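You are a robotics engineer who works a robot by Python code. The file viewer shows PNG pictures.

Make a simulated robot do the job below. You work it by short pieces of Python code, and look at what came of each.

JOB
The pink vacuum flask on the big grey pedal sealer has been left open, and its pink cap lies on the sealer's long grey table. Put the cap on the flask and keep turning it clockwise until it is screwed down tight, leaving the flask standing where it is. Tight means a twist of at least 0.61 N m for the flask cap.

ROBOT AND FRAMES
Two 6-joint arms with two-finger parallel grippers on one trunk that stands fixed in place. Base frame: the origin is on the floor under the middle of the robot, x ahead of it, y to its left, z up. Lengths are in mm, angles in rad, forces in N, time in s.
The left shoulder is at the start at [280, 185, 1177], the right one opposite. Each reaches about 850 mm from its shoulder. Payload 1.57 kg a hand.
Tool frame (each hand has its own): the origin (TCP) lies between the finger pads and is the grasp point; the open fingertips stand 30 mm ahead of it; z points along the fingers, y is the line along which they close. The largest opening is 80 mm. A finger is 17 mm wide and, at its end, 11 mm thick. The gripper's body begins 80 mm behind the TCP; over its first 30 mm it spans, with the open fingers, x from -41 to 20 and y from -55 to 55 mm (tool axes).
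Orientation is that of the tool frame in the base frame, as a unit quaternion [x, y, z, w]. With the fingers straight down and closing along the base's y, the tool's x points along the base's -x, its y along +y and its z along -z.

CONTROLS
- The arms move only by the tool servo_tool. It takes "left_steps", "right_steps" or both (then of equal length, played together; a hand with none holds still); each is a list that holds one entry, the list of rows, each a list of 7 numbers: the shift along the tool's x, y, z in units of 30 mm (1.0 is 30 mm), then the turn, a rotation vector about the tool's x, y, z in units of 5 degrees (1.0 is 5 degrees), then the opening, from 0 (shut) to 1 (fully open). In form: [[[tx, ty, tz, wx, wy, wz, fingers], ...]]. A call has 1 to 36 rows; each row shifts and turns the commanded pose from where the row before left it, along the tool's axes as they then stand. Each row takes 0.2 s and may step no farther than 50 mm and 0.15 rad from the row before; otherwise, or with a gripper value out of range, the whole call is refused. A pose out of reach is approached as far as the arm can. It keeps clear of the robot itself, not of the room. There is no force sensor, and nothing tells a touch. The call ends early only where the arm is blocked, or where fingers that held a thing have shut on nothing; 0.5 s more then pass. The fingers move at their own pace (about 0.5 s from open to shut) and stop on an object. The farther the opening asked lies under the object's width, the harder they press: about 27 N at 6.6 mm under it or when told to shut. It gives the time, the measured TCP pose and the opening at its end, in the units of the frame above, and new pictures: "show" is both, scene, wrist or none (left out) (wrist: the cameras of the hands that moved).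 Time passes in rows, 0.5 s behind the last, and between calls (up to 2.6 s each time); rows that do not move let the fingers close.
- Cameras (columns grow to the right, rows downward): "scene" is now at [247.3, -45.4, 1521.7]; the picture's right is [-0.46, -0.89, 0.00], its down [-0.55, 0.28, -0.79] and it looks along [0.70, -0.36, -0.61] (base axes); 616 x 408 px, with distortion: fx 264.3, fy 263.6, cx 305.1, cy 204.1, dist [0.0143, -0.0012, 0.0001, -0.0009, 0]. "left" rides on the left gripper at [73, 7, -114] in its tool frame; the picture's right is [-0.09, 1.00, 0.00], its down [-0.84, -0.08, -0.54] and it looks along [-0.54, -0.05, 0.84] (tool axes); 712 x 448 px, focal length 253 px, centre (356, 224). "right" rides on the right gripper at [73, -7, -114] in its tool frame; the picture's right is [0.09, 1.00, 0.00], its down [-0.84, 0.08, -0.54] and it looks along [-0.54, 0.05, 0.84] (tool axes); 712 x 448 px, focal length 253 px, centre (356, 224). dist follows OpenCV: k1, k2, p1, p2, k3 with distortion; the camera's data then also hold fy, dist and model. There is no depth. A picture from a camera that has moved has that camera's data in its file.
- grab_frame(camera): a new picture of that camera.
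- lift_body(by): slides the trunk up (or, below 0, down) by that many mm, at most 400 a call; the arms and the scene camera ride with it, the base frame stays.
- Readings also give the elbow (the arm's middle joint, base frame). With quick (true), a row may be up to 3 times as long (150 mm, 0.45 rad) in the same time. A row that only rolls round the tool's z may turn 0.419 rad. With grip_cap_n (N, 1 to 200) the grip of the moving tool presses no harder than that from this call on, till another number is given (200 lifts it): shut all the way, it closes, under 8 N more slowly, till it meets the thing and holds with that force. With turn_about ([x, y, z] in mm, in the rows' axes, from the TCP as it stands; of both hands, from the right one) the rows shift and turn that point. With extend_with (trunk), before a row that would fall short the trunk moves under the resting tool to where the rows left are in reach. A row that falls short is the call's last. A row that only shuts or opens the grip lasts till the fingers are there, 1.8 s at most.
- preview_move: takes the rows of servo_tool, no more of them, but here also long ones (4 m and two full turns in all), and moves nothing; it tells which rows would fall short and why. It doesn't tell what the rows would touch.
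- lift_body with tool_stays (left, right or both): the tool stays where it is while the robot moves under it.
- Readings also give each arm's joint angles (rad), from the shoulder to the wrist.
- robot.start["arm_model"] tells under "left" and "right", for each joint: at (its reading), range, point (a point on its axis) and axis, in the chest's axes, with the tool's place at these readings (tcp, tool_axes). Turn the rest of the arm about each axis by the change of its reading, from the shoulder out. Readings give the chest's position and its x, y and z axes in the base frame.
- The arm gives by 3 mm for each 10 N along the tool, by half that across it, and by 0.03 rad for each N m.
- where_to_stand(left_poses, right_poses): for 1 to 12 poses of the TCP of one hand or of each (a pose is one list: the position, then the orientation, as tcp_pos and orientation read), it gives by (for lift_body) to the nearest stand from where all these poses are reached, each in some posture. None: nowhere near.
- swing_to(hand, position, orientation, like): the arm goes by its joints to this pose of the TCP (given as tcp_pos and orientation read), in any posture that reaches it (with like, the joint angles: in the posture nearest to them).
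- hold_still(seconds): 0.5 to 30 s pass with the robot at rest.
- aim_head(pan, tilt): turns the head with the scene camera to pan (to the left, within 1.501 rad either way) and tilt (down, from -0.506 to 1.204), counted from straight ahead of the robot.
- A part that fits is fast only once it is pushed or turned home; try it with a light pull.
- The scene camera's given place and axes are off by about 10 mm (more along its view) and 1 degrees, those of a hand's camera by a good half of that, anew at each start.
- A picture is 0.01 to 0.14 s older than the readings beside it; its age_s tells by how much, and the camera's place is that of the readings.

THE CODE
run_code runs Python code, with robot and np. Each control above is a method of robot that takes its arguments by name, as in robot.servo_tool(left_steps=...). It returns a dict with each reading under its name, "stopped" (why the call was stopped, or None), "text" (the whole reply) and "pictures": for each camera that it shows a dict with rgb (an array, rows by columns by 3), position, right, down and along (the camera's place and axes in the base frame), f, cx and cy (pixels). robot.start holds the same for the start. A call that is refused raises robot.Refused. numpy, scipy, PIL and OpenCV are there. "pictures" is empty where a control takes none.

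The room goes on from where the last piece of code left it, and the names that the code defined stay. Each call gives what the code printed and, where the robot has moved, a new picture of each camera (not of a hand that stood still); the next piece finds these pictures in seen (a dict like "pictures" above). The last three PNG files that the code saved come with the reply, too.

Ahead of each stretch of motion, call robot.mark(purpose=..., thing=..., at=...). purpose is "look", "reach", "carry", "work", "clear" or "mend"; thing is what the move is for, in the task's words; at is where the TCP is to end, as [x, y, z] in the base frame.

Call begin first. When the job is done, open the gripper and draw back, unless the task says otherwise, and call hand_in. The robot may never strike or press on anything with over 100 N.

Request:
begin()

```text
The code runs in /workdir/runs/start0.
time_s: 0.0
left_tcp_pos: [554.7, -103.3, 1125.1]
left_orientation: [0.001, 1.0, 0.0, 0.0]
left_gripper_width: 79.9
left_joint angles: [-0.81, 0.309, 0.0, 1.838, 0.0, 0.995, 0.81]
left_elbow: [371.0, 89.2, 1480.2]
right_tcp_pos: [368.8, -484.8, 1125.9]
right_orientation: [-0.001, 1.0, 0.001, 0.0]
right_gripper_width: 80.1
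right_joint angles: [1.283, 0.077, 0.0, 2.155, 0.0, 0.911, -1.283]
right_elbow: [294.7, -242.6, 1501.8]
trunk travel left (down, up): [-772.0, 218.0]
chest position: [279.6, -0.5, 1177.7]
chest axes: [[1.0, 0.0004, -0.0001], [-0.0004, 1.0, 0.0001], [0.0001, -0.0001, 1.0]]
head pan, tilt: [-0.48, 0.661]
at 0 s; pictures: scene, right, left
```

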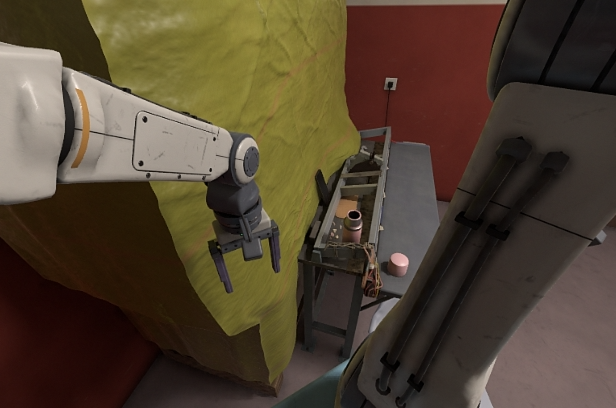

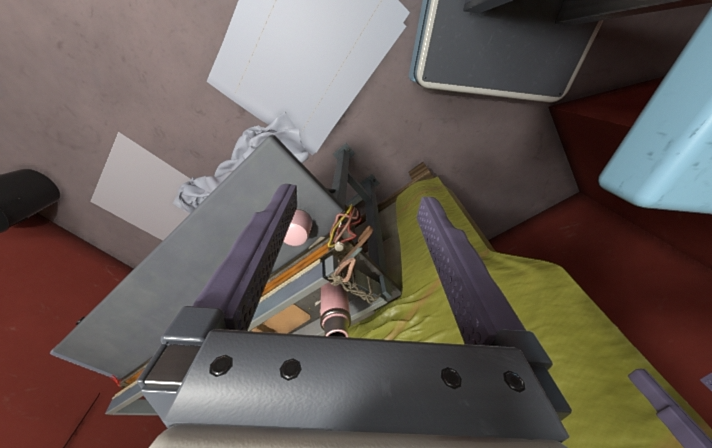

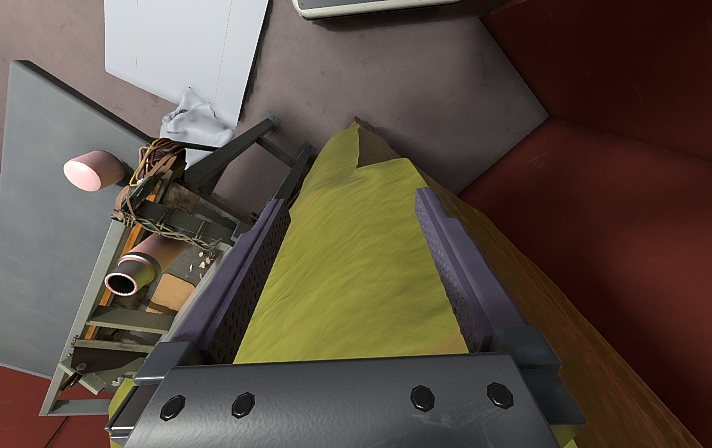

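```python
from PIL import Image
import json
S=robot.start
print(S.keys())
for k,v in S['pictures'].items():
    print(k,{a:b for a,b in v.items() if a!='rgb'})
print(json.dumps(S['arm_model'],default=lambda x:np.array(x).tolist()))
def crop(p,box,sc,name):
    im=Image.fromarray(np.array(p['rgb']).astype(np.uint8)).crop(box)
    im=im.resize((im.width*sc,im.height*sc),Image.BICUBIC); im.save(name)
P0=S['pictures']
crop(P0['scene'],(290,120,450,320),6,'a.png')
crop(P0['left'],(30,110,270,350),5,'b.png')
crop(P0['right'],(240,170,420,350),6,'c.png')
```

```text
dict_keys(['stopped', 'text', 'time_s', 'left_tcp_pos', 'left_orientation', 'left_gripper_width', 'left_joint angles', 'left_elbow', 'right_tcp_pos', 'right_orientation', 'right_gripper_width', 'right_joint angles', 'right_elbow', 'trunk travel left (down, up)', 'chest position', 'chest axes', 'head pan, tilt', 'pictures', 'arm_model'])
scene {'position': array([ 247.3,  -45.4, 1521.7]), 'right': array([-0.4611, -0.8874,  0.    ]), 'down': array([-0.5454,  0.2834, -0.7888]), 'along': array([ 0.7   , -0.3637, -0.6146]), 'f': 264.3, 'cx': 305.1, 'cy': 204.1, 'fy': 263.6, 'dist': array([ 0.0143, -0.0012,  0.0001, -0.0009,  0.    ]), 'model': 'radial', 'age_s': 0.041}
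right {'position': array([ 294.3, -491.1, 1240.1]), 'right': array([-9.190e-02,  9.958e-01,  8.000e-04]), 'down': array([0.8369, 0.0768, 0.542 ]), 'along': array([ 0.5396,  0.0504, -0.8404]), 'f': 253.1, 'cx': 356.0, 'cy': 224.0, 'age_s': 0.037}
left {'position': array([ 482.5,  -97.4, 1237.3]), 'right': array([ 0.0914,  0.9958, -0.0013]), 'down': array([ 0.8362, -0.076 ,  0.543 ]), 'along': array([ 0.5406, -0.0508, -0.8398]), 'f': 253.1, 'cx': 356.0, 'cy': 224.0, 'age_s': 0.019}
{"left": {"at": [-0.81001, 0.30945, 0.0, 1.83731, 0.00017, 0.99431, 0.81001], "range": [[-1.95477, 1.95477], [-0.31416, 2.70526], [0.0, 0.0], [0.03491, 2.56563], [-2.86234, 2.86234], [-2.00713, 2.00713], [-3.00197, 3.00197]], "point": [[-0.1, 185.1, -99.9], [-0.1, 185.1, 0.1], [20.6, 163.3, 94.0], [92.2, 88.1, 302.3], [159.4, 17.5, 281.3], [274.0, -102.9, 173.4], [274.0, -102.9, 103.4]], "axis": [[-0.0001, 0.0001, 1.0], [0.7243, 0.6894, 0.0], [0.0, 0.0, 0.0], [0.7243, 0.6894, 0.0], [-0.5782, 0.6075, 0.5446], [0.7243, 0.6895, -0.0002], [-0.0003, 0.0006, 1.0]], "slides": [false, false, false, false, false, false, false], "tcp": [274.1, -103.0, -51.6], "tool_axes": [[-1.0, -0.0001, -0.0003], [-0.0001, 1.0, -0.0006], [0.0003, -0.0006, -1.0]]}, "right": {"at": [1.28247, 0.07645, 0.0, 2.15478, 0.0, 0.91036, -1.28282], "range": [[-1.95477, 1.95477], [-0.31416, 2.70526], [0.0, 0.0], [0.03491, 2.56563], [-2.86234, 2.86234], [-2.00713, 2.00713], [-3.00197, 3.00197]], "point": [[-0.1, -184.9, -99.9], [-0.1, -184.9, 0.1], [2.1, -192.1, 98.4], [17.1, -242.9, 325.1], [44.2, -334.3, 295.9], [88.7, -484.4, 174.4], [88.7, -484.4, 104.4]], "axis": [[0.0001, -0.0001, -1.0], [0.9587, 0.2844, 0.0], [0.0, 0.0, 0.0], [0.9587, 0.2844, 0.0], [0.2246, -0.7572, -0.6133], [0.9587, 0.2844, 0.0], [0.0001, -0.0002, -1.0]], "slides":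 [false, false, false, false, false, false, false], "tcp": [88.8, -484.4, -50.6], "tool_axes": [[-1.0, -0.0004, -0.0001], [-0.0004, 1.0, -0.0002], [0.0001, -0.0002, -1.0]]}}
at 0 s; pictures: a.png, b.png, c.png
```

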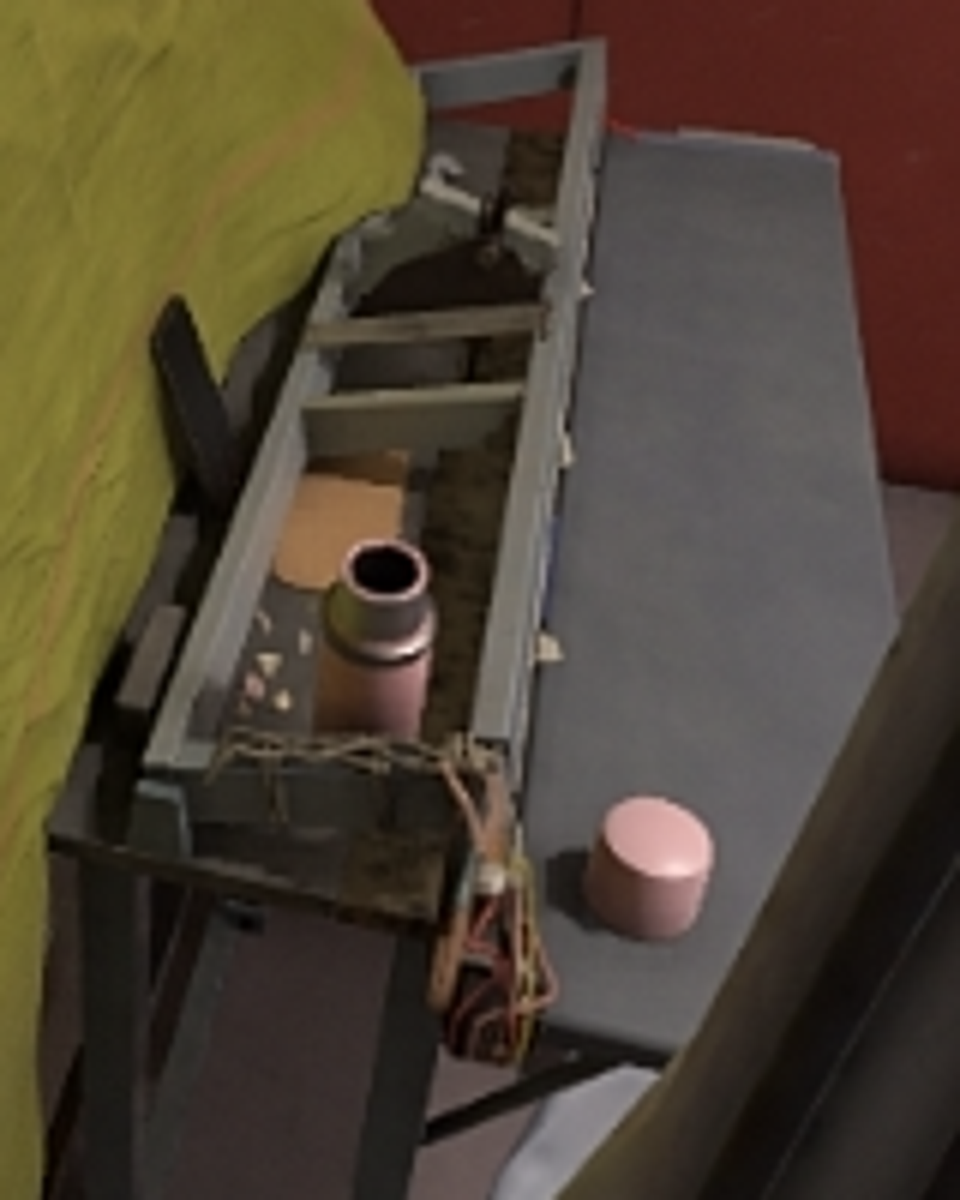

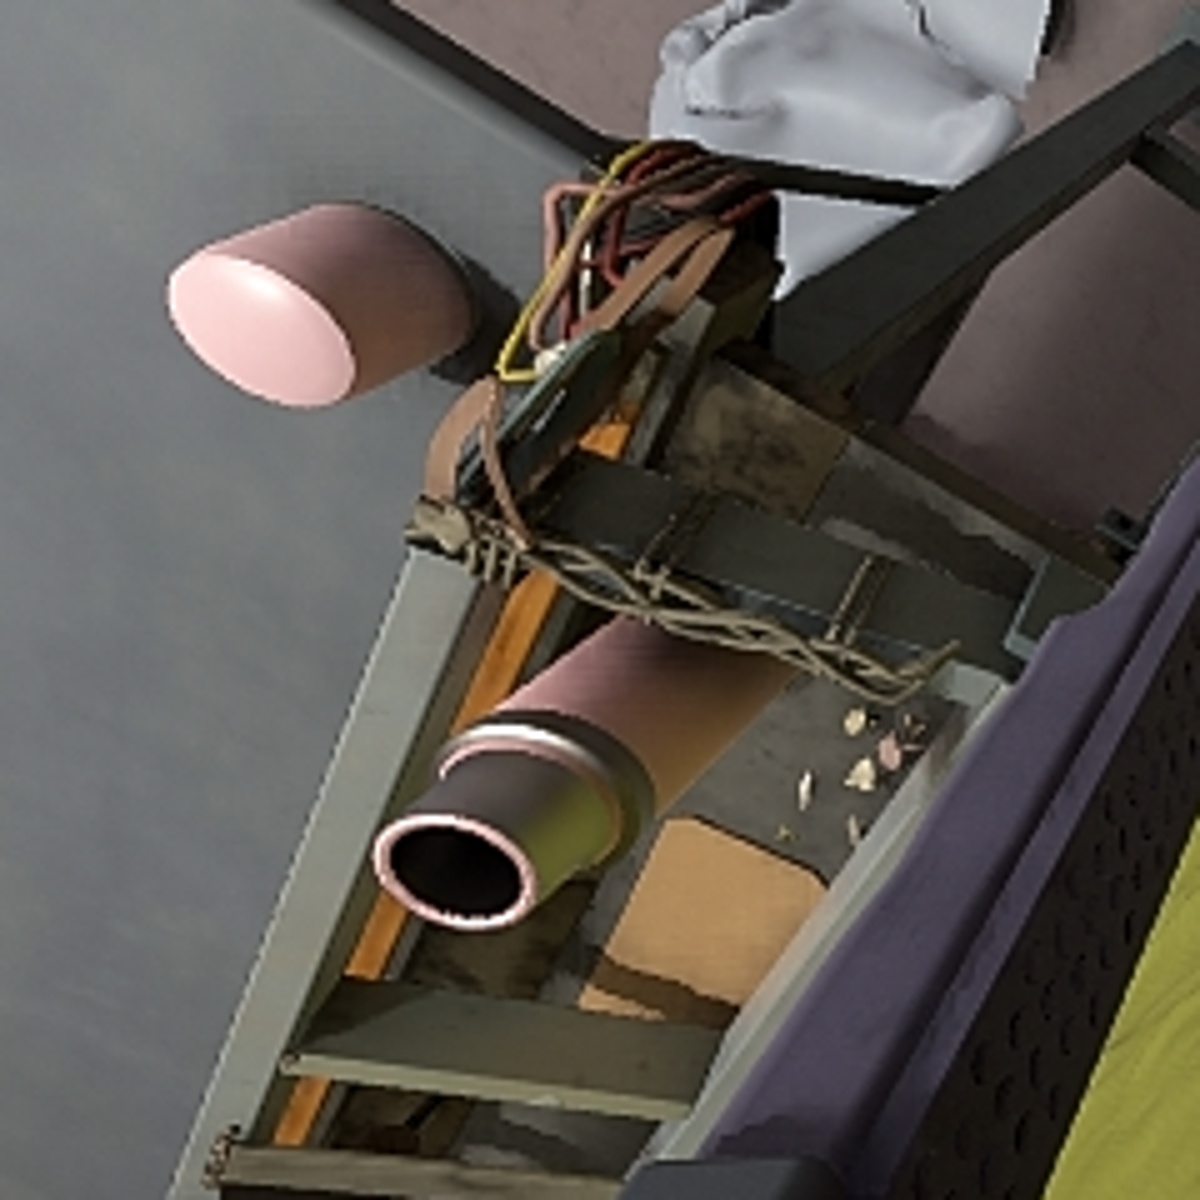

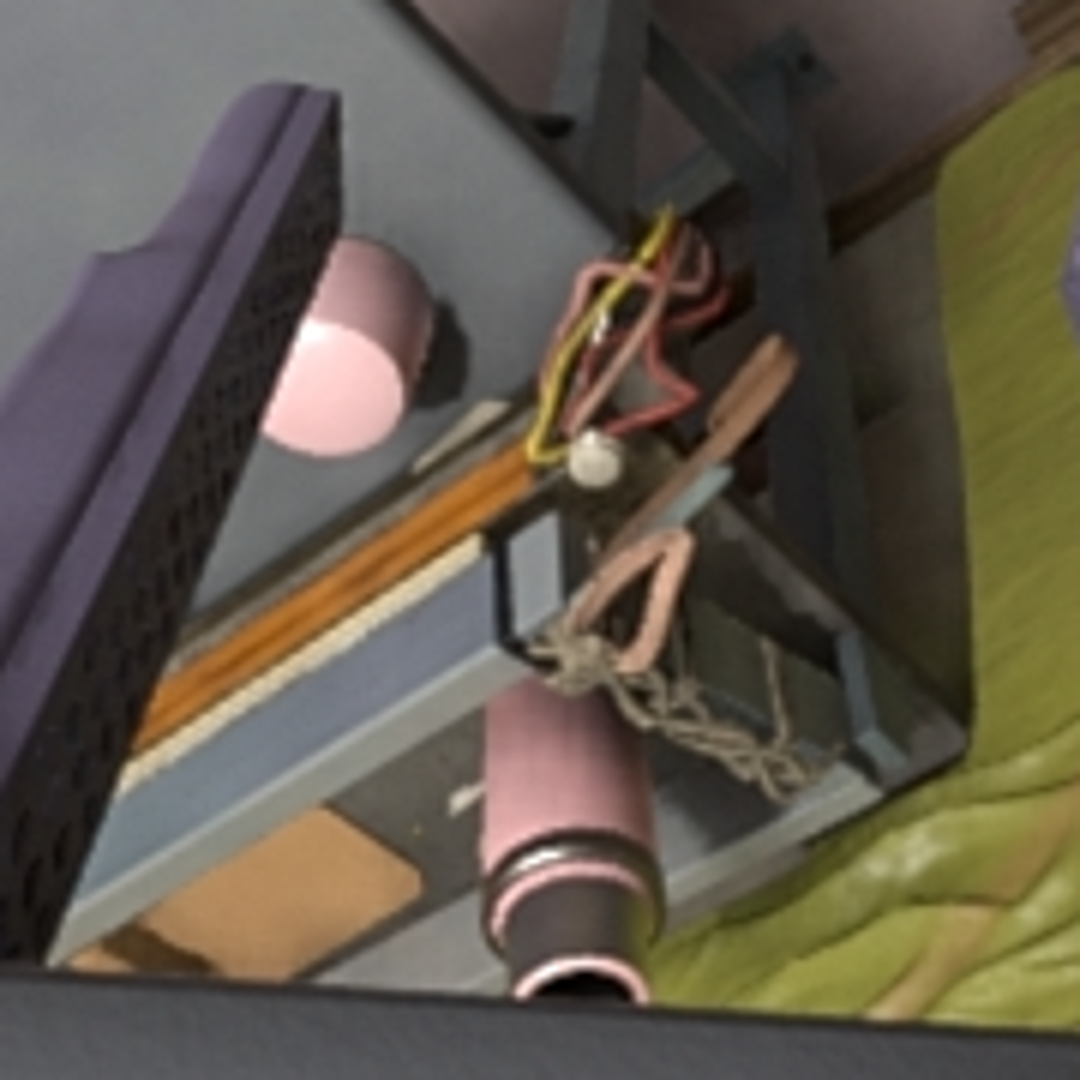

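```python
import cv2
from scipy.spatial.transform import Rotation as Rot
from scipy.optimize import least_squares
def camR(p):
    R=np.array([p['right'],p['down'],p['along']],float).T
    u,s,vt=np.linalg.svd(R); return u@vt
def Kd(p):
    return np.array([[p['f'],0,p['cx']],[0,p.get('fy',p['f']),p['cy']],[0,0,1.]]), np.array(p.get('dist',np.zeros(5)),float)
def ray(p,uv):
    K,d=Kd(p)
    x=cv2.undistortPoints(np.array([[uv]],float),K,d)[0,0]
    v=camR(p)@np.array([x[0],x[1],1]); return np.array(p['position'],float),v/np.linalg.norm(v)
def proj(p,X):
    X=np.atleast_2d(np.array(X,float)); K,d=Kd(p)
    c=(X-np.array(p['position']))@camR(p)
    return cv2.projectPoints(c,np.zeros(3),np.zeros(3),K,d)[0][:,0]
def tri(obs):
    A=np.zeros((3,3));b=np.zeros(3)
    for p,uv in obs:
        o,v=ray(p,uv);M=np.eye(3)-np.outer(v,v);A+=M;b+=M@o
    X=np.linalg.solve(A,b)
    return X.round(1),[np.round(proj(p,X)[0]-uv,1) for p,uv in obs]
def atz(p,uv,z):
    o,v=ray(p,uv);return o+v*(z-o[2])/v[2]
sa=lambda x,y:(P0['scene'],(290+(x+.5)/6-.5,120+(y+.5)/6-.5))
sb=lambda x,y:(P0['left'],(30+(x+.5)/5-.5,110+(y+.5)/5-.5))
sc=lambda x,y:(P0['right'],(240+(x+.5)/6-.5,170+(y+.5)/6-.5))
print('mouth',tri([sa(386,570),sb(455,872),sc(580,1003)]))
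print('mouth',tri([sa(386,570),sb(455,872)]))
print('captop',tri([sa(658,836),sb(261,329),sc(330,388)]))
print('frame corner R',tri([sa(490,738),sb(440,550),sc(520,650)]))
print('frame corner L',tri([sa(145,765),sb(1005,680),sc(880,790)]))
print('knob',tri([sa(489,878),sb(555,358),sc(594,458)]))
print('card corner',tri([sb(690,817),sc(325,805)]))
print('base corner',tri([sa(50,835),sc(968,742)]))
print('bar1 R',tri([sa(522,390),sb(290,1060)]))
print('bar2 R',tri([sa(540,318),sb(220,1165)]))
```

```text
mouth (array([ 747.2, -489.9,  956.7]), [array([1.6, 4. ]), array([2.8, 2.7]), array([-1.6,  5.5])])
mouth (array([ 742.2, -482.2,  969. ]), [array([1. , 2.7]), array([-0.5,  6.2])])
captop (array([ 609.6, -590.3,  824.5]), [array([1. , 4.6]), array([-0.9,  2.4]), array([-1.6,  5. ])])
frame corner R (array([ 675.2, -518.7,  876.4]), [array([1.7, 4.5]), array([1.3, 2.8]), array([-1.4,  5.4])])
frame corner L (array([ 781.1, -371.9,  832. ]), [array([3.9, 3.2]), array([4.9, 3.2]), array([0.2, 3.6])])
knob (array([ 633.4, -497.3,  818.6]), [array([2.1, 4. ]), array([1.1, 3.3]), array([-0.3,  3.9])])
card corner (array([ 887.2, -613.8,  763.9]), [array([ 0.7, -1.5]), array([-0.5,  1.3])])
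base corner (array([ 829.1, -318.2,  756.5]), [array([0.1, 1.8]), array([-0.8,  2.2])])
bar1 R (array([ 938.7, -758.1,  879.6]), [array([1.4, 2.7]), array([-0. ,  5.9])])
bar2 R (array([ 994.4, -819.1,  893.1]), [array([1.5, 2.5]), array([0.3, 5.8])])
at 0 s; pictures: none, as the robot has not moved
```

```python
AM=S['arm_model']
def fk(h,q,chest=(279.6,-0.5,1177.7)):
    m=AM[h]; R=np.eye(3); t=np.zeros(3); pts=[]
    for i in range(7):
        a=np.array(m['axis'][i],float); p=np.array(m['point'][i],float)
        pts.append(R@p+t+chest)
        if np.linalg.norm(a)<.5: continue
        Ri=Rot.from_rotvec(a/np.linalg.norm(a)*(q[i]-m['at'][i])).as_matrix()
        t=t+R@(p-Ri@p); R=R@Ri
    return R@np.array(m['tcp'])+t+chest, R@np.array(m['tool_axes']).T, np.array(pts)
def ik(h,pos,R,q0,cz=1177.7):
    m=AM[h]; idx=[0,1,3,4,5,6]; rg=np.array(m['range'])[idx]
    def f(x):
        q=np.zeros(7);q[idx]=x
        p,Rr,_=fk(h,q,(279.6,-.5,cz))
        return np.r_[p-pos,300*Rot.from_matrix(Rr@R.T).as_rotvec()]
    r=least_squares(f,np.clip(np.array(q0)[idx],rg[:,0]+1e-3,rg[:,1]-1e-3),bounds=(rg[:,0],rg[:,1]))
    q=np.zeros(7);q[idx]=r.x
    return q,np.linalg.norm(r.fun)
def Rdown(yaw):  # yaw: turn about base z (deg) from the standard down pose
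    return Rot.from_euler('z',yaw,degrees=True).as_matrix()@np.diag([-1.,1,-1])
def Rside(az,tilt,camup=True):
    a,t=np.radians([az,tilt]); z=np.array([np.cos(a)*np.cos(t),np.sin(a)*np.cos(t),-np.sin(t)])
    x=np.array([np.cos(a)*np.sin(t),np.sin(a)*np.sin(t),np.cos(t)])*(1 if camup else -1)
    return np.array([x,np.cross(z,x),z]).T
np.set_printoptions(precision=3,suppress=True,linewidth=160)
qL=S['left_joint angles'];qR=S['right_joint angles']
for cz in (1177,1100,1060,1020,980,940):
    print('cz',cz)
    for tilt in (0,10,20,30):
        for cu,q0 in((True,[-.96,1.2,0,.6,0,0.2,2.9]),(False,[-.96,1.2,0,.6,0,0.2,0])):
            q,e=ik('left',np.array([745,-488,890]),Rside(-55.4,tilt,cu),q0,cz); print('  L',tilt,cu,q,round(e,1))
    for z in (950,1030):
        q,e=ik('right',np.array([745,-488,z]),Rdown(0),qR,cz); print('  R',z,q,round(e,1))
```

```text
cz 1177
  L 0 True [-0.99   1.926  0.     0.176  0.139 -0.498  3.002] 36.8
  L 0 False [-0.965  1.904  0.     0.229 -0.004 -0.531  0.003] 33.2
  L 10 True [-0.981  1.874  0.     0.182  0.142 -0.298  3.002] 23.7
  L 10 False [-0.965  1.854  0.     0.229 -0.006 -0.326  0.005] 21.6
  L 20 True [-0.97   1.805  0.     0.21   0.141 -0.095  3.002] 18.2
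  L 20 False [-0.965  1.797  0.     0.229 -0.017 -0.107  0.016] 17.9
  L 30 True [-0.96   1.735  0.     0.242  0.136  0.104  3.002] 22.9
  L 30 False [-0.965  1.741  0.     0.229  0.014  0.112 -0.015] 22.7
  R 950 [ 0.577  1.022  0.     1.18   0.     0.94  -0.577] 0.0
  R 1030 [ 0.577  0.897  0.     1.141  0.     1.104 -0.577] 0.0
cz 1100
  L 0 True [-0.983  1.878  0.     0.061  0.14  -0.361  3.002] 13.0
  L 0 False [-0.965  1.802  0.     0.229 -0.005 -0.456  0.004] 4.9
  L 10 True [-0.972  1.833  0.     0.035  0.14  -0.122  3.002] 4.0
  L 10 False [-0.965  1.641  0.     0.445 -0.006 -0.34   0.005] 0.0
  L 20 True [-0.968  1.615  0.     0.364  0.14  -0.058  3.002] 2.7
  L 20 False [-0.965  1.586  0.     0.427 -0.02  -0.093  0.019] 0.0
  L 30 True [-0.956  1.584  0.     0.309  0.134  0.195  3.002] 8.8
  L 30 False [-0.965  1.62   0.     0.229  0.007  0.24  -0.008] 6.4
  R 950 [ 0.577  0.901  0.     1.144  0.     1.097 -0.577] 0.0
  R 1030 [ 0.577  0.821  0.     1.018  0.     1.303 -0.577] 0.0
cz 1060
  L 0 True [-0.98   1.833  0.     0.035  0.14  -0.298  3.002] 9.9
  L 0 False [-0.965  1.6    0.     0.533 -0.004 -0.561  0.003] 0.0
  L 10 True [-0.983  1.506  0.     0.591  0.142 -0.351  3.002] 11.3
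  L 10 False [-0.965  1.484  0.     0.645 -0.005 -0.384  0.005] 0.0
  L 20 True [-0.971  1.452  0.     0.574  0.141 -0.105  3.002] 3.7
  L 20 False [-0.965  1.443  0.     0.595 -0.016 -0.119  0.015] 0.0
  L 30 True [-0.955  1.479  0.     0.397  0.134  0.215  3.002] 7.1
  L 30 False [-0.965  1.556  0.     0.229  0.006  0.308 -0.006] 1.6
  R 950 [ 0.577  0.854  0.     1.093  0.     1.194 -0.577] 0.0
  R 1030 [ 0.577  0.806  0.     0.91   0.     1.426 -0.577] 0.0
cz 1020
  L 0 True [-0.991  1.486  0.     0.633  0.139 -0.548  3.002] 17.0
  L 0 False [-0.965  1.459  0.     0.697 -0.004 -0.585  0.003] 0.0
  L 10 True [-0.983  1.384  0.     0.714  0.142 -0.351  3.002] 11.1
  L 10 False [-0.965  1.371  0.     0.747 -0.006 -0.373  0.005] 0.0
  L 20 True [-0.97   1.347  0.     0.659  0.14  -0.086  3.002] 3.1
  L 20 False [-0.965  1.343  0.     0.672 -0.02  -0.094  0.019] 0.0
  L 30 True [-0.954  1.386  0.     0.459  0.133  0.246  3.002] 7.6
  L 30 False [-0.965  1.447  0.     0.323  0.005  0.325 -0.006] 0.0
  R 950 [ 0.577  0.821  0.     1.018  0.     1.303 -0.577] 0.0
  R 1030 [ 0.577  0.816  0.     0.754  0.     1.572 -0.577] 0.0
cz 980
  L 0 True [-0.991  1.366  0.     0.748  0.139 -0.543  3.002] 16.7
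  L 0 False [-0.965  1.351  0.     0.789 -0.004 -0.569  0.003] 0.0
  L 10 True [-0.981  1.288  0.     0.779  0.142 -0.319  3.002] 10.1
  L 10 False [-0.965  1.279  0.     0.803 -0.006 -0.337  0.005] 0.0
  L 20 True [-0.967  1.265  0.     0.696  0.14  -0.04   3.002] 1.6
  L 20 False [-0.965  1.262  0.     0.703 -0.042 -0.045  0.041] 0.0
  L 30 True [-0.951  1.316  0.     0.472  0.132  0.301  3.002] 9.3
  L 30 False [-0.965  1.388  0.     0.311  0.004  0.395 -0.005] 0.0
  R 950 [ 0.577  0.806  0.     0.91   0.     1.426 -0.577] 0.0
  R 1030 [ 0.577  0.889  0.     0.472  0.     1.78  -0.577] 0.0
cz 940
  L 0 True [-0.99   1.271  0.     0.81   0.139 -0.508  3.002] 15.6
  L 0 False [-0.965  1.26   0.     0.842 -0.004 -0.531  0.003] 0.0
  L 10 True [-0.979  1.208  0.     0.807  0.141 -0.268  3.002] 8.5
  L 10 False [-0.965  1.201  0.     0.827 -0.007 -0.282  0.007] 0.0
  L 20 True [-0.964  1.199  0.     0.697  0.139  0.024  3.002] 0.3
  L 20 False [-0.965  1.199  0.     0.696  0.078  0.024 -0.079] 0.0
  L 30 True [-0.948  1.266  0.     0.445  0.13   0.376  3.002] 11.8
  L 30 False [-0.965  1.364  0.     0.229  0.004  0.499 -0.004] 2.0
  R 950 [ 0.577  0.816  0.     0.754  0.     1.572 -0.577] 0.0
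  R 1030 [ 0.577  0.944  0.     0.229  0.     1.948 -0.577] 11.8
at 0 s; pictures: none, as the robot has not moved
```

```python
crop(P0['scene'],(180,120,330,320),6,'a.png')
crop(P0['scene'],(0,0,616,408),2,'b.png')
crop(P0['left'],(0,0,712,448),2,'c.png')
print('box corner floor',atz(P0['left'],(356,117),0),atz(P0['scene'],(277,397),0),atz(P0['right'],(422,162),0))
print('tarp corner',tri([(P0['scene'],(229,335)),(P0['left'],(408,159)),(P0['right'],(497,253))]))
print('tarp notch',tri([(P0['scene'],(260,323)),(P0['left'],(357,168))]))
for h in('left','right'):
    R=Rot.from_quat(S[h+'_orientation']).as_matrix();t=np.array(S[h+'_tcp_pos'])
    print(h,proj(P0[h],[t+R@np.array([x,y,30]) for y in(-40,40) for x in (8.5,-8.5)]))
    print(R.T@(P0[h]['position']-t),R.T@camR(P0[h]))
g=robot.grab_frame(camera='left');print(g.keys(),g['text'])
print(np.abs(g['pictures']['left']['rgb'].astype(float)-P0['left']['rgb']).mean())
```

```text
box corner floor [ 698.968 -118.943    0.   ] [ 698.859 -128.336    0.   ] [ 690.247 -119.833   -0.   ]
tarp corner (array([716.8, -14.4, 656.3]), [array([-0.3,  5. ]), array([-8.5, 12.8]), array([ 7.4, -3.8])])
tarp notch (array([ 646.8, -110.4,  795.1]), [array([ 0.3, -0. ]), array([0.5, 0.1])])
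left [[291.67  190.734]
 [297.574 214.352]
 [422.528 179.971]
 [421.122 204.784]]
[  72.212    5.756 -112.2  ] [[-0.089 -0.836 -0.541]
 [ 0.996 -0.074 -0.05 ]
 [ 0.001 -0.543  0.84 ]]
right [[291.268 182.453]
 [292.528 206.68 ]
 [419.629 193.152]
 [413.859 216.247]]
[  74.512   -5.923 -114.212] [[ 0.09  -0.837 -0.54 ]
 [ 0.996  0.076  0.048]
 [ 0.001 -0.542  0.84 ]]
dict_keys(['stopped', 'text', 'taken', 'pictures']) taken
1.494337087011771
at 0 s; pictures: a.png, b.png, c.png
```

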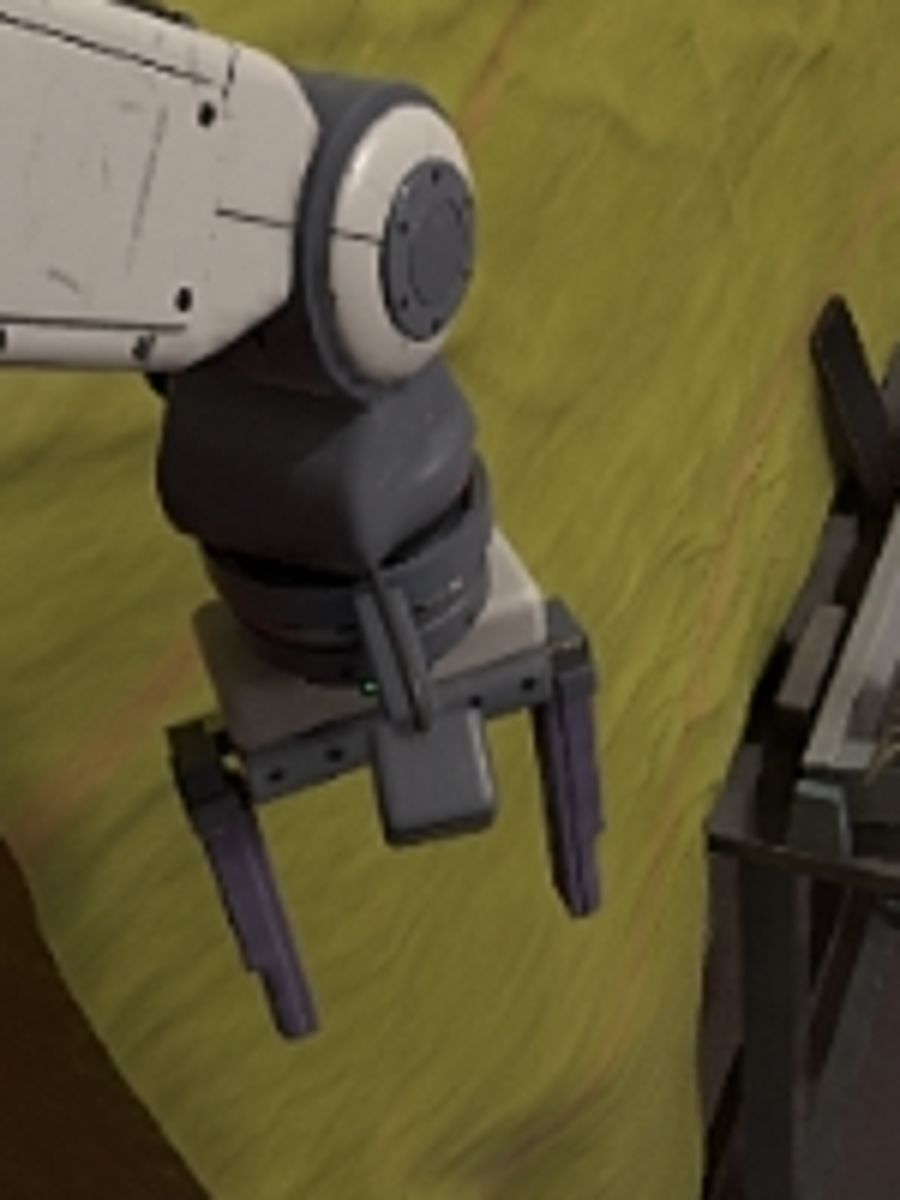

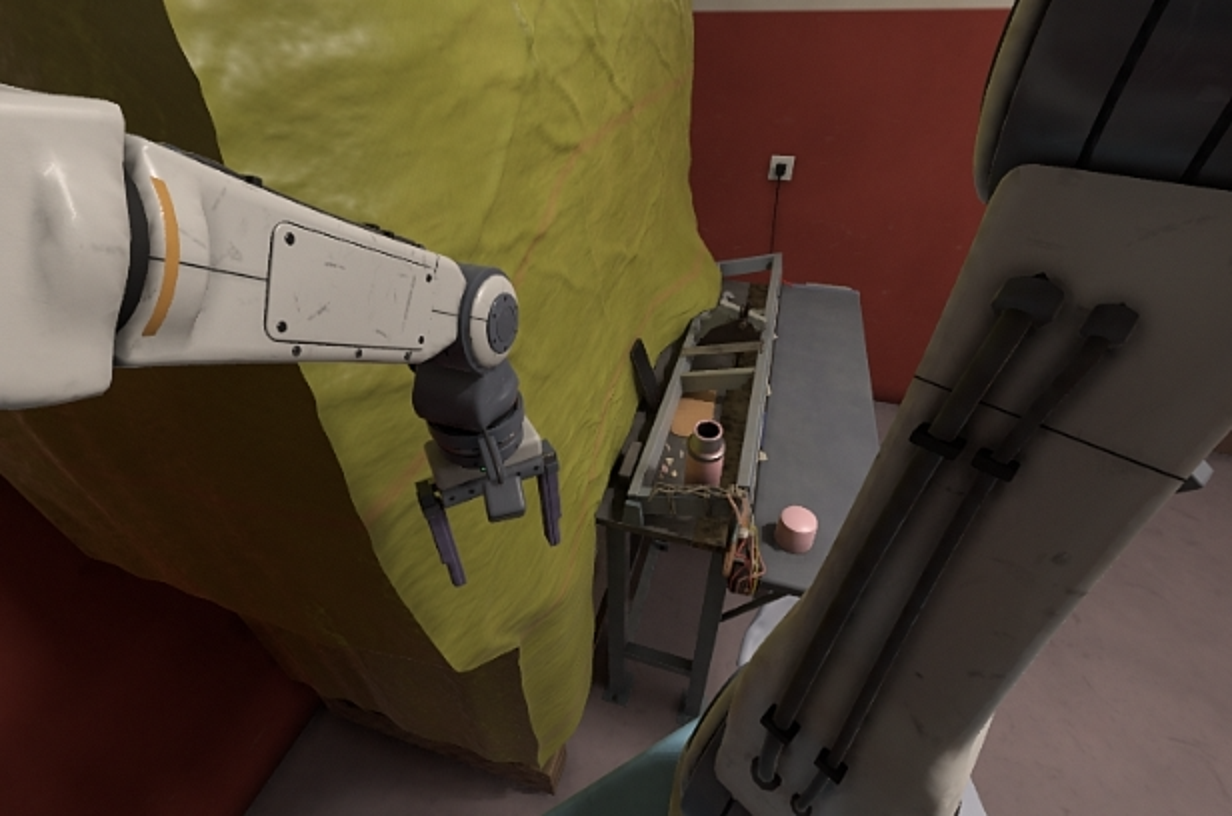

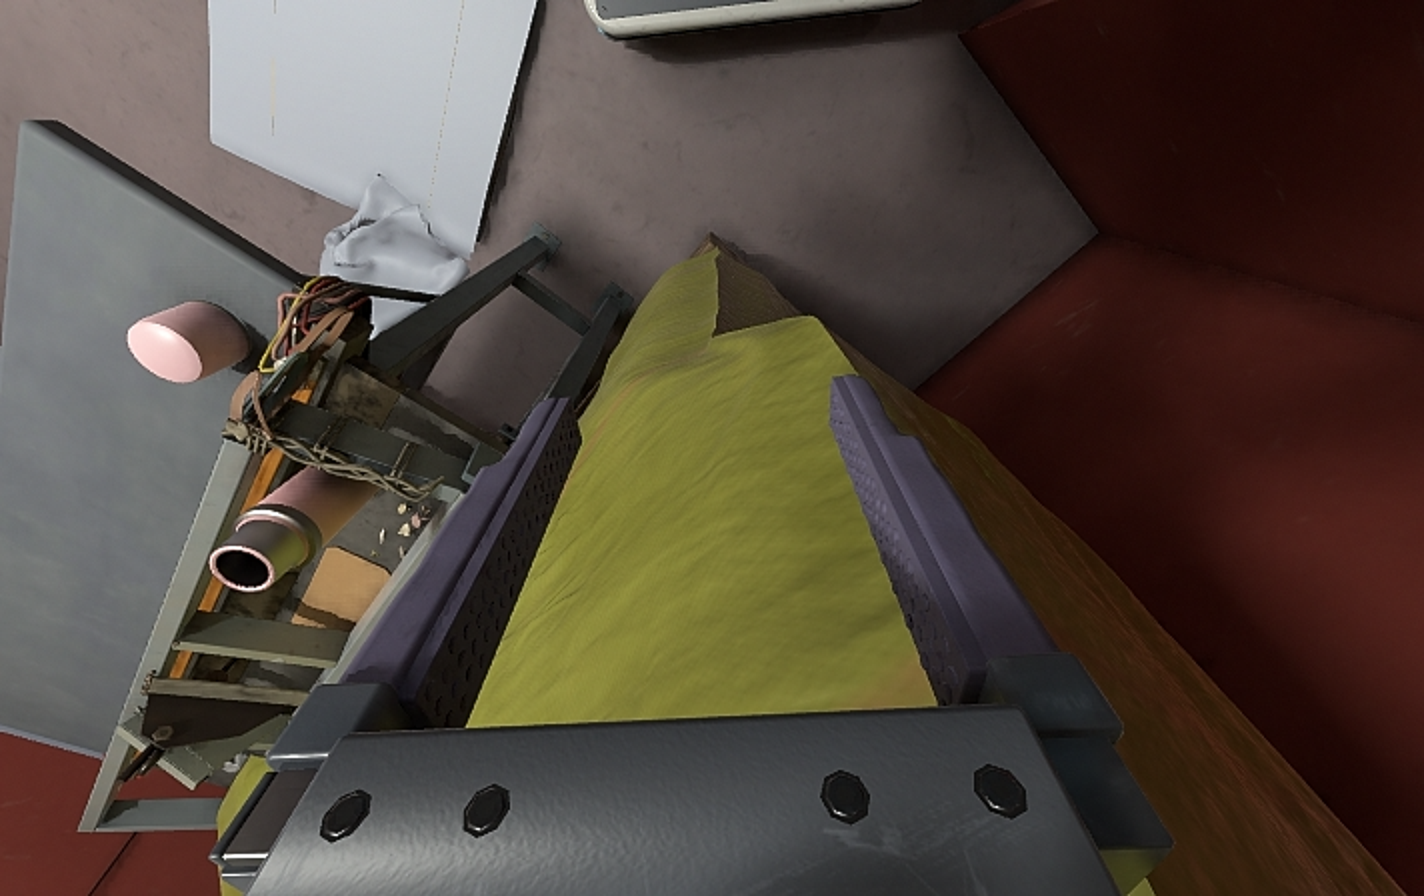

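```python
print('stripe end',tri([(P0['scene'],(185,260)),(P0['left'],(462,340))]))
def avg(cam,n=6):
    ps=[robot.grab_frame(camera=cam)['pictures'][cam] for _ in range(n)]
    p=dict(ps[-1]);p['rgb']=np.mean([q['rgb'].astype(float) for q in ps],0);return p
V0={c:avg(c) for c in('scene','left','right')}
def enh(p,name,sc=2,lines=[]):
    im=cv2.resize(p['rgb'].astype(np.float32),None,fx=sc,fy=sc,interpolation=cv2.INTER_CUBIC)
    b=cv2.GaussianBlur(im,(0,0),15); im=np.clip(b*1.1+3*(im-b),0,255).astype(np.uint8).copy()
    for (pp,uv) in lines:
        o,v=ray(pp,uv)
        for s in range(450,1300,50):
            X=o+v*s;u=(proj(p,X)[0]+.5)*sc
            if abs(u).max()<3000:
                cv2.circle(im,tuple(int(a) for a in u),2,(0,0,255),-1)
                if s%100==0:cv2.putText(im,str(s),tuple(int(a) for a in u),0,.4,(255,255,255))
    Image.fromarray(im).save(name)
L=[(V0['scene'],(185,260)),(V0['scene'],(229,335)),(V0['scene'],(260,323))]
enh(V0['scene'],'a.png');enh(V0['left'],'b.png',lines=L);enh(V0['right'],'c.png',lines=L)
```

```text
stripe end (array([ 708.6,   -3.1, 1084.7]), [array([ 4.8, -7.6]), array([ 12.3, -14. ])])
at 0 s; pictures: a.png, b.png, c.png
```

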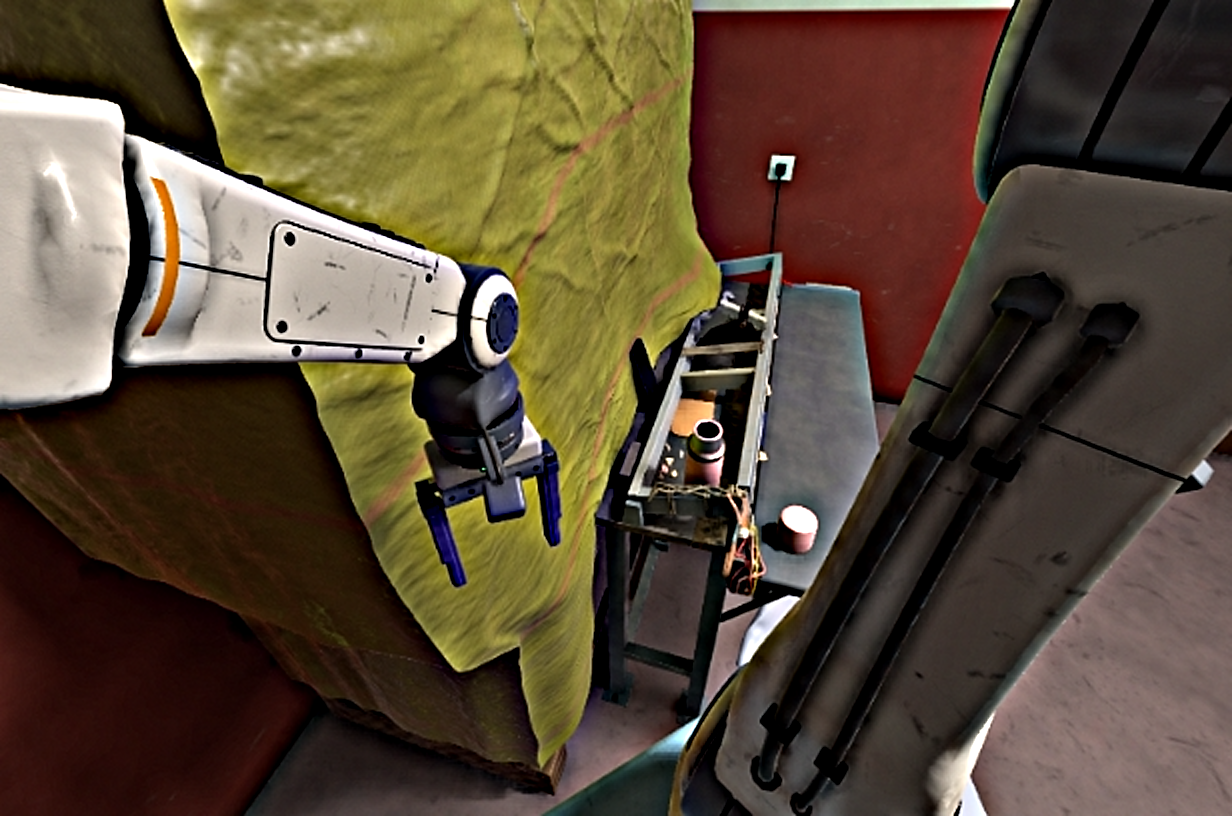

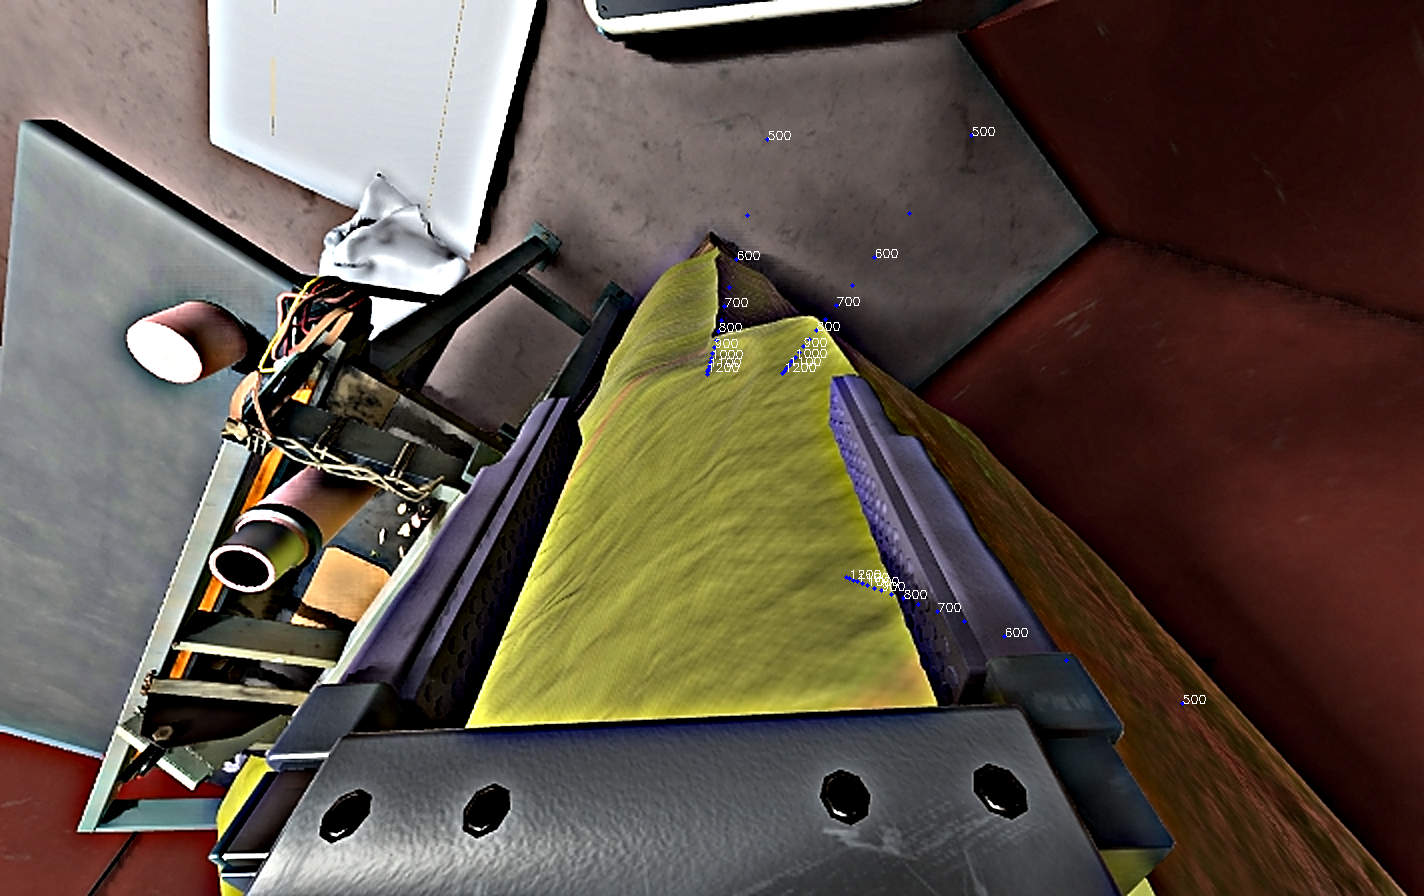

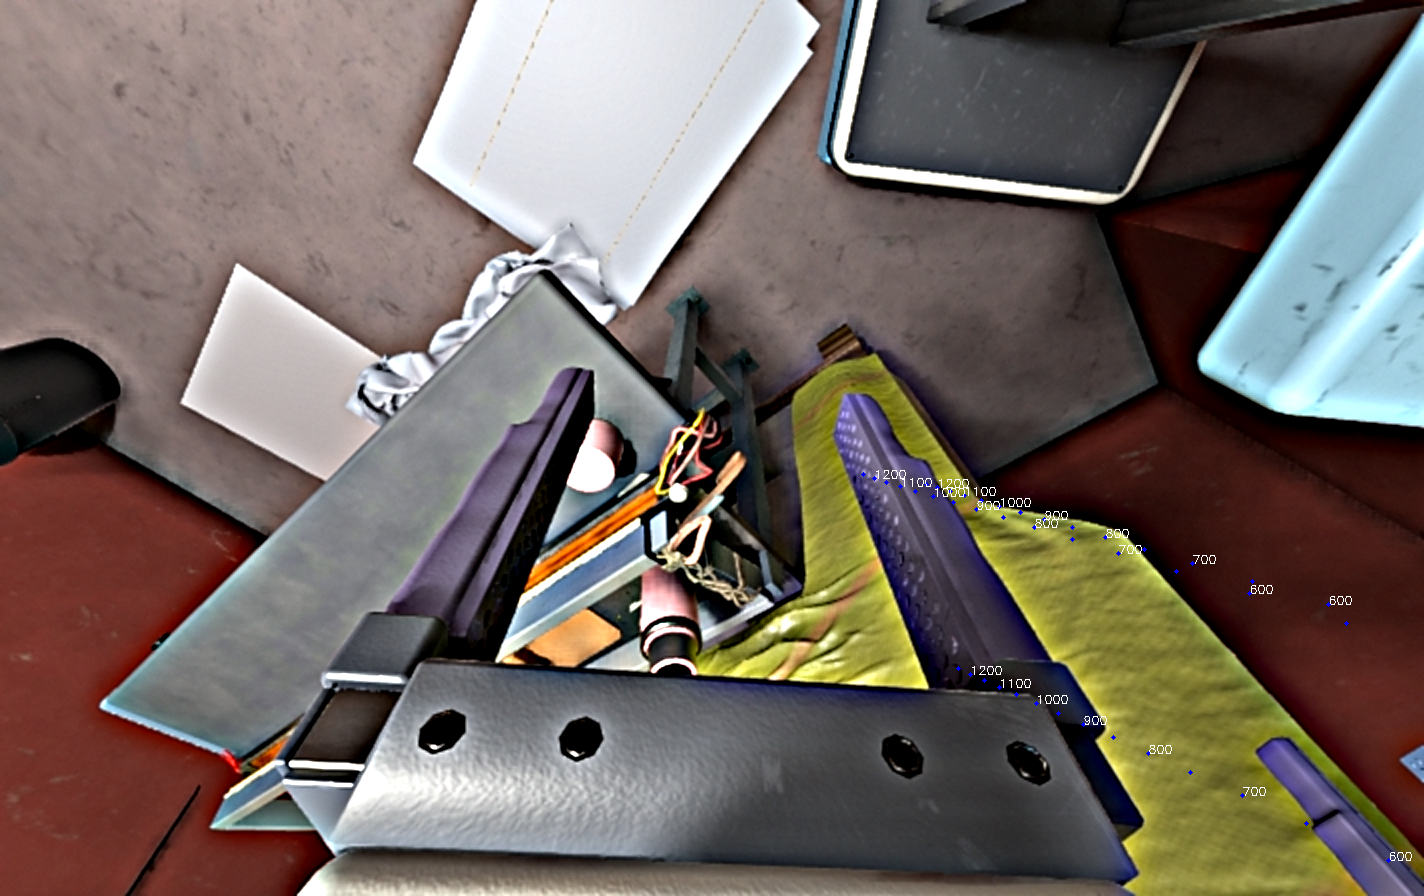

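```python
robot.mark(purpose="reach",thing="pink cap and pink vacuum flask",at=[369,-485,976])
r=robot.lift_body(by=-150);print(r['text'])
S1=r
V1={c:avg(c) for c in('scene','left','right')}
LOG=[(S,V0),(S1,V1)]
```

```text
time_s: 2.2
left_tcp_pos: [554.8, -102.4, 975.8]
left_orientation: [0.001, 1.0, -0.001, 0.0]
left_gripper_width: 79.9
left_joint angles: [-0.81, 0.307, 0.0, 1.836, 0.0, 0.997, 0.81]
left_elbow: [376.4, 88.0, 1326.0]
right_tcp_pos: [368.9, -484.1, 976.6]
right_orientation: [-0.001, 1.0, 0.0, 0.0]
right_gripper_width: 80.1
right_joint angles: [1.283, 0.075, 0.0, 2.152, 0.0, 0.913, -1.283]
right_elbow: [299.3, -243.6, 1351.3]
trunk travel left (down, up): [-622.0, 368.0]
chest position: [280.7, -0.4, 1026.7]
chest axes: [[1.0, 0.0, -0.0001], [0.0, 1.0, 0.0001], [0.0001, -0.0001, 1.0]]
head pan, tilt: [-0.48, 0.661]
at 2 s; pictures: scene, right, left
```

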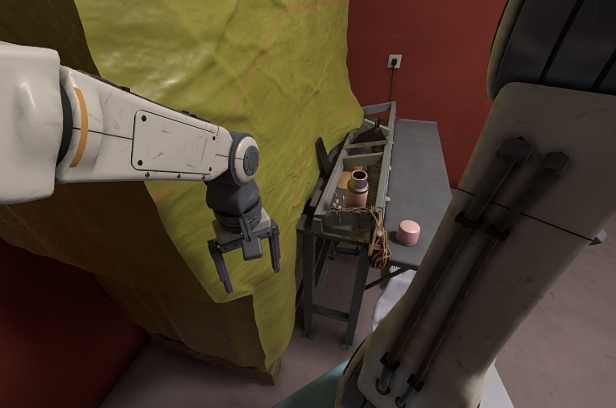

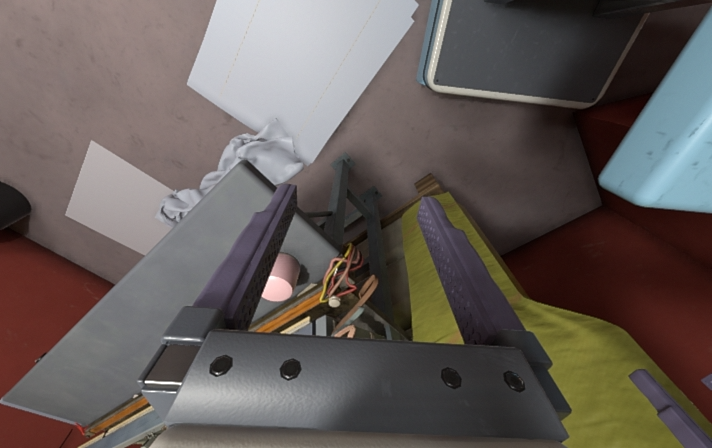

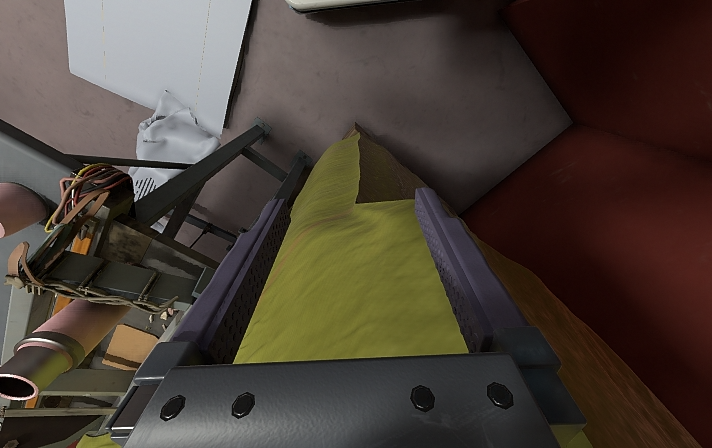

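```python
crop(V1['scene'],(290,90,450,290),6,'a.png')
crop(V1['left'],(0,150,240,430),5,'b.png')
crop(V1['right'],(240,170,420,350),6,'c.png')
for k,v in V1.items(): print(k,{a:b for a,b in v.items() if a!='rgb'})
for s,V in LOG:
  for h in('left','right'):
    R=Rot.from_quat(s[h+'_orientation']).as_matrix();t=np.array(s[h+'_tcp_pos'])
    print(h,R.T@(V[h]['position']-t),(R.T@camR(V[h])).ravel(), t, fk(h,s[h+'_joint angles'],np.array(s['chest position']))[0])
```

```text
scene {'position': array([ 247.3,  -45.5, 1371.3]), 'right': array([-0.461, -0.887, -0.   ]), 'down': array([-0.545,  0.284, -0.789]), 'along': array([ 0.7  , -0.364, -0.615]), 'f': 264.3, 'cx': 305.1, 'cy': 204.1, 'fy': 263.6, 'dist': array([ 0.014, -0.001,  0.   , -0.001,  0.   ]), 'model': 'radial', 'age_s': 0.034}
left {'position': array([ 481.6,  -96.3, 1088.4]), 'right': array([ 0.093,  0.996, -0.001]), 'down': array([ 0.837, -0.078,  0.541]), 'along': array([ 0.539, -0.051, -0.841]), 'f': 253.1, 'cx': 356.0, 'cy': 224.0, 'age_s': 0.045}
right {'position': array([ 294.6, -491.5, 1091.5]), 'right': array([-0.093,  0.996,  0.   ]), 'down': array([0.837, 0.078, 0.542]), 'along': array([ 0.54,  0.05, -0.84]), 'f': 253.1, 'cx': 356.0, 'cy': 224.0, 'age_s': 0.03}
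left [  72.212    5.756 -112.2  ] [-0.089 -0.836 -0.541  0.996 -0.074 -0.05   0.001 -0.543  0.84 ] [ 554.7 -103.3 1125.1] [ 553.467 -103.203 1126.097]
right [  74.512   -5.923 -114.212] [ 0.09  -0.837 -0.54   0.996  0.076  0.048  0.001 -0.542  0.84 ] [ 368.8 -484.8 1125.9] [ 368.169 -484.703 1126.873]
left [  73.212    5.728 -112.612] [-0.091 -0.837 -0.539  0.996 -0.077 -0.048 -0.001 -0.541  0.841] [ 554.8 -102.4  975.8] [ 554.814 -103.363  976.42 ]
right [  74.315   -7.251 -114.9  ] [ 0.091 -0.837 -0.54   0.996  0.076  0.049 -0.    -0.542  0.84 ] [ 368.9 -484.1  976.6] [ 369.489 -485.347  977.255]
at 2 s; pictures: a.png, b.png, c.png
```

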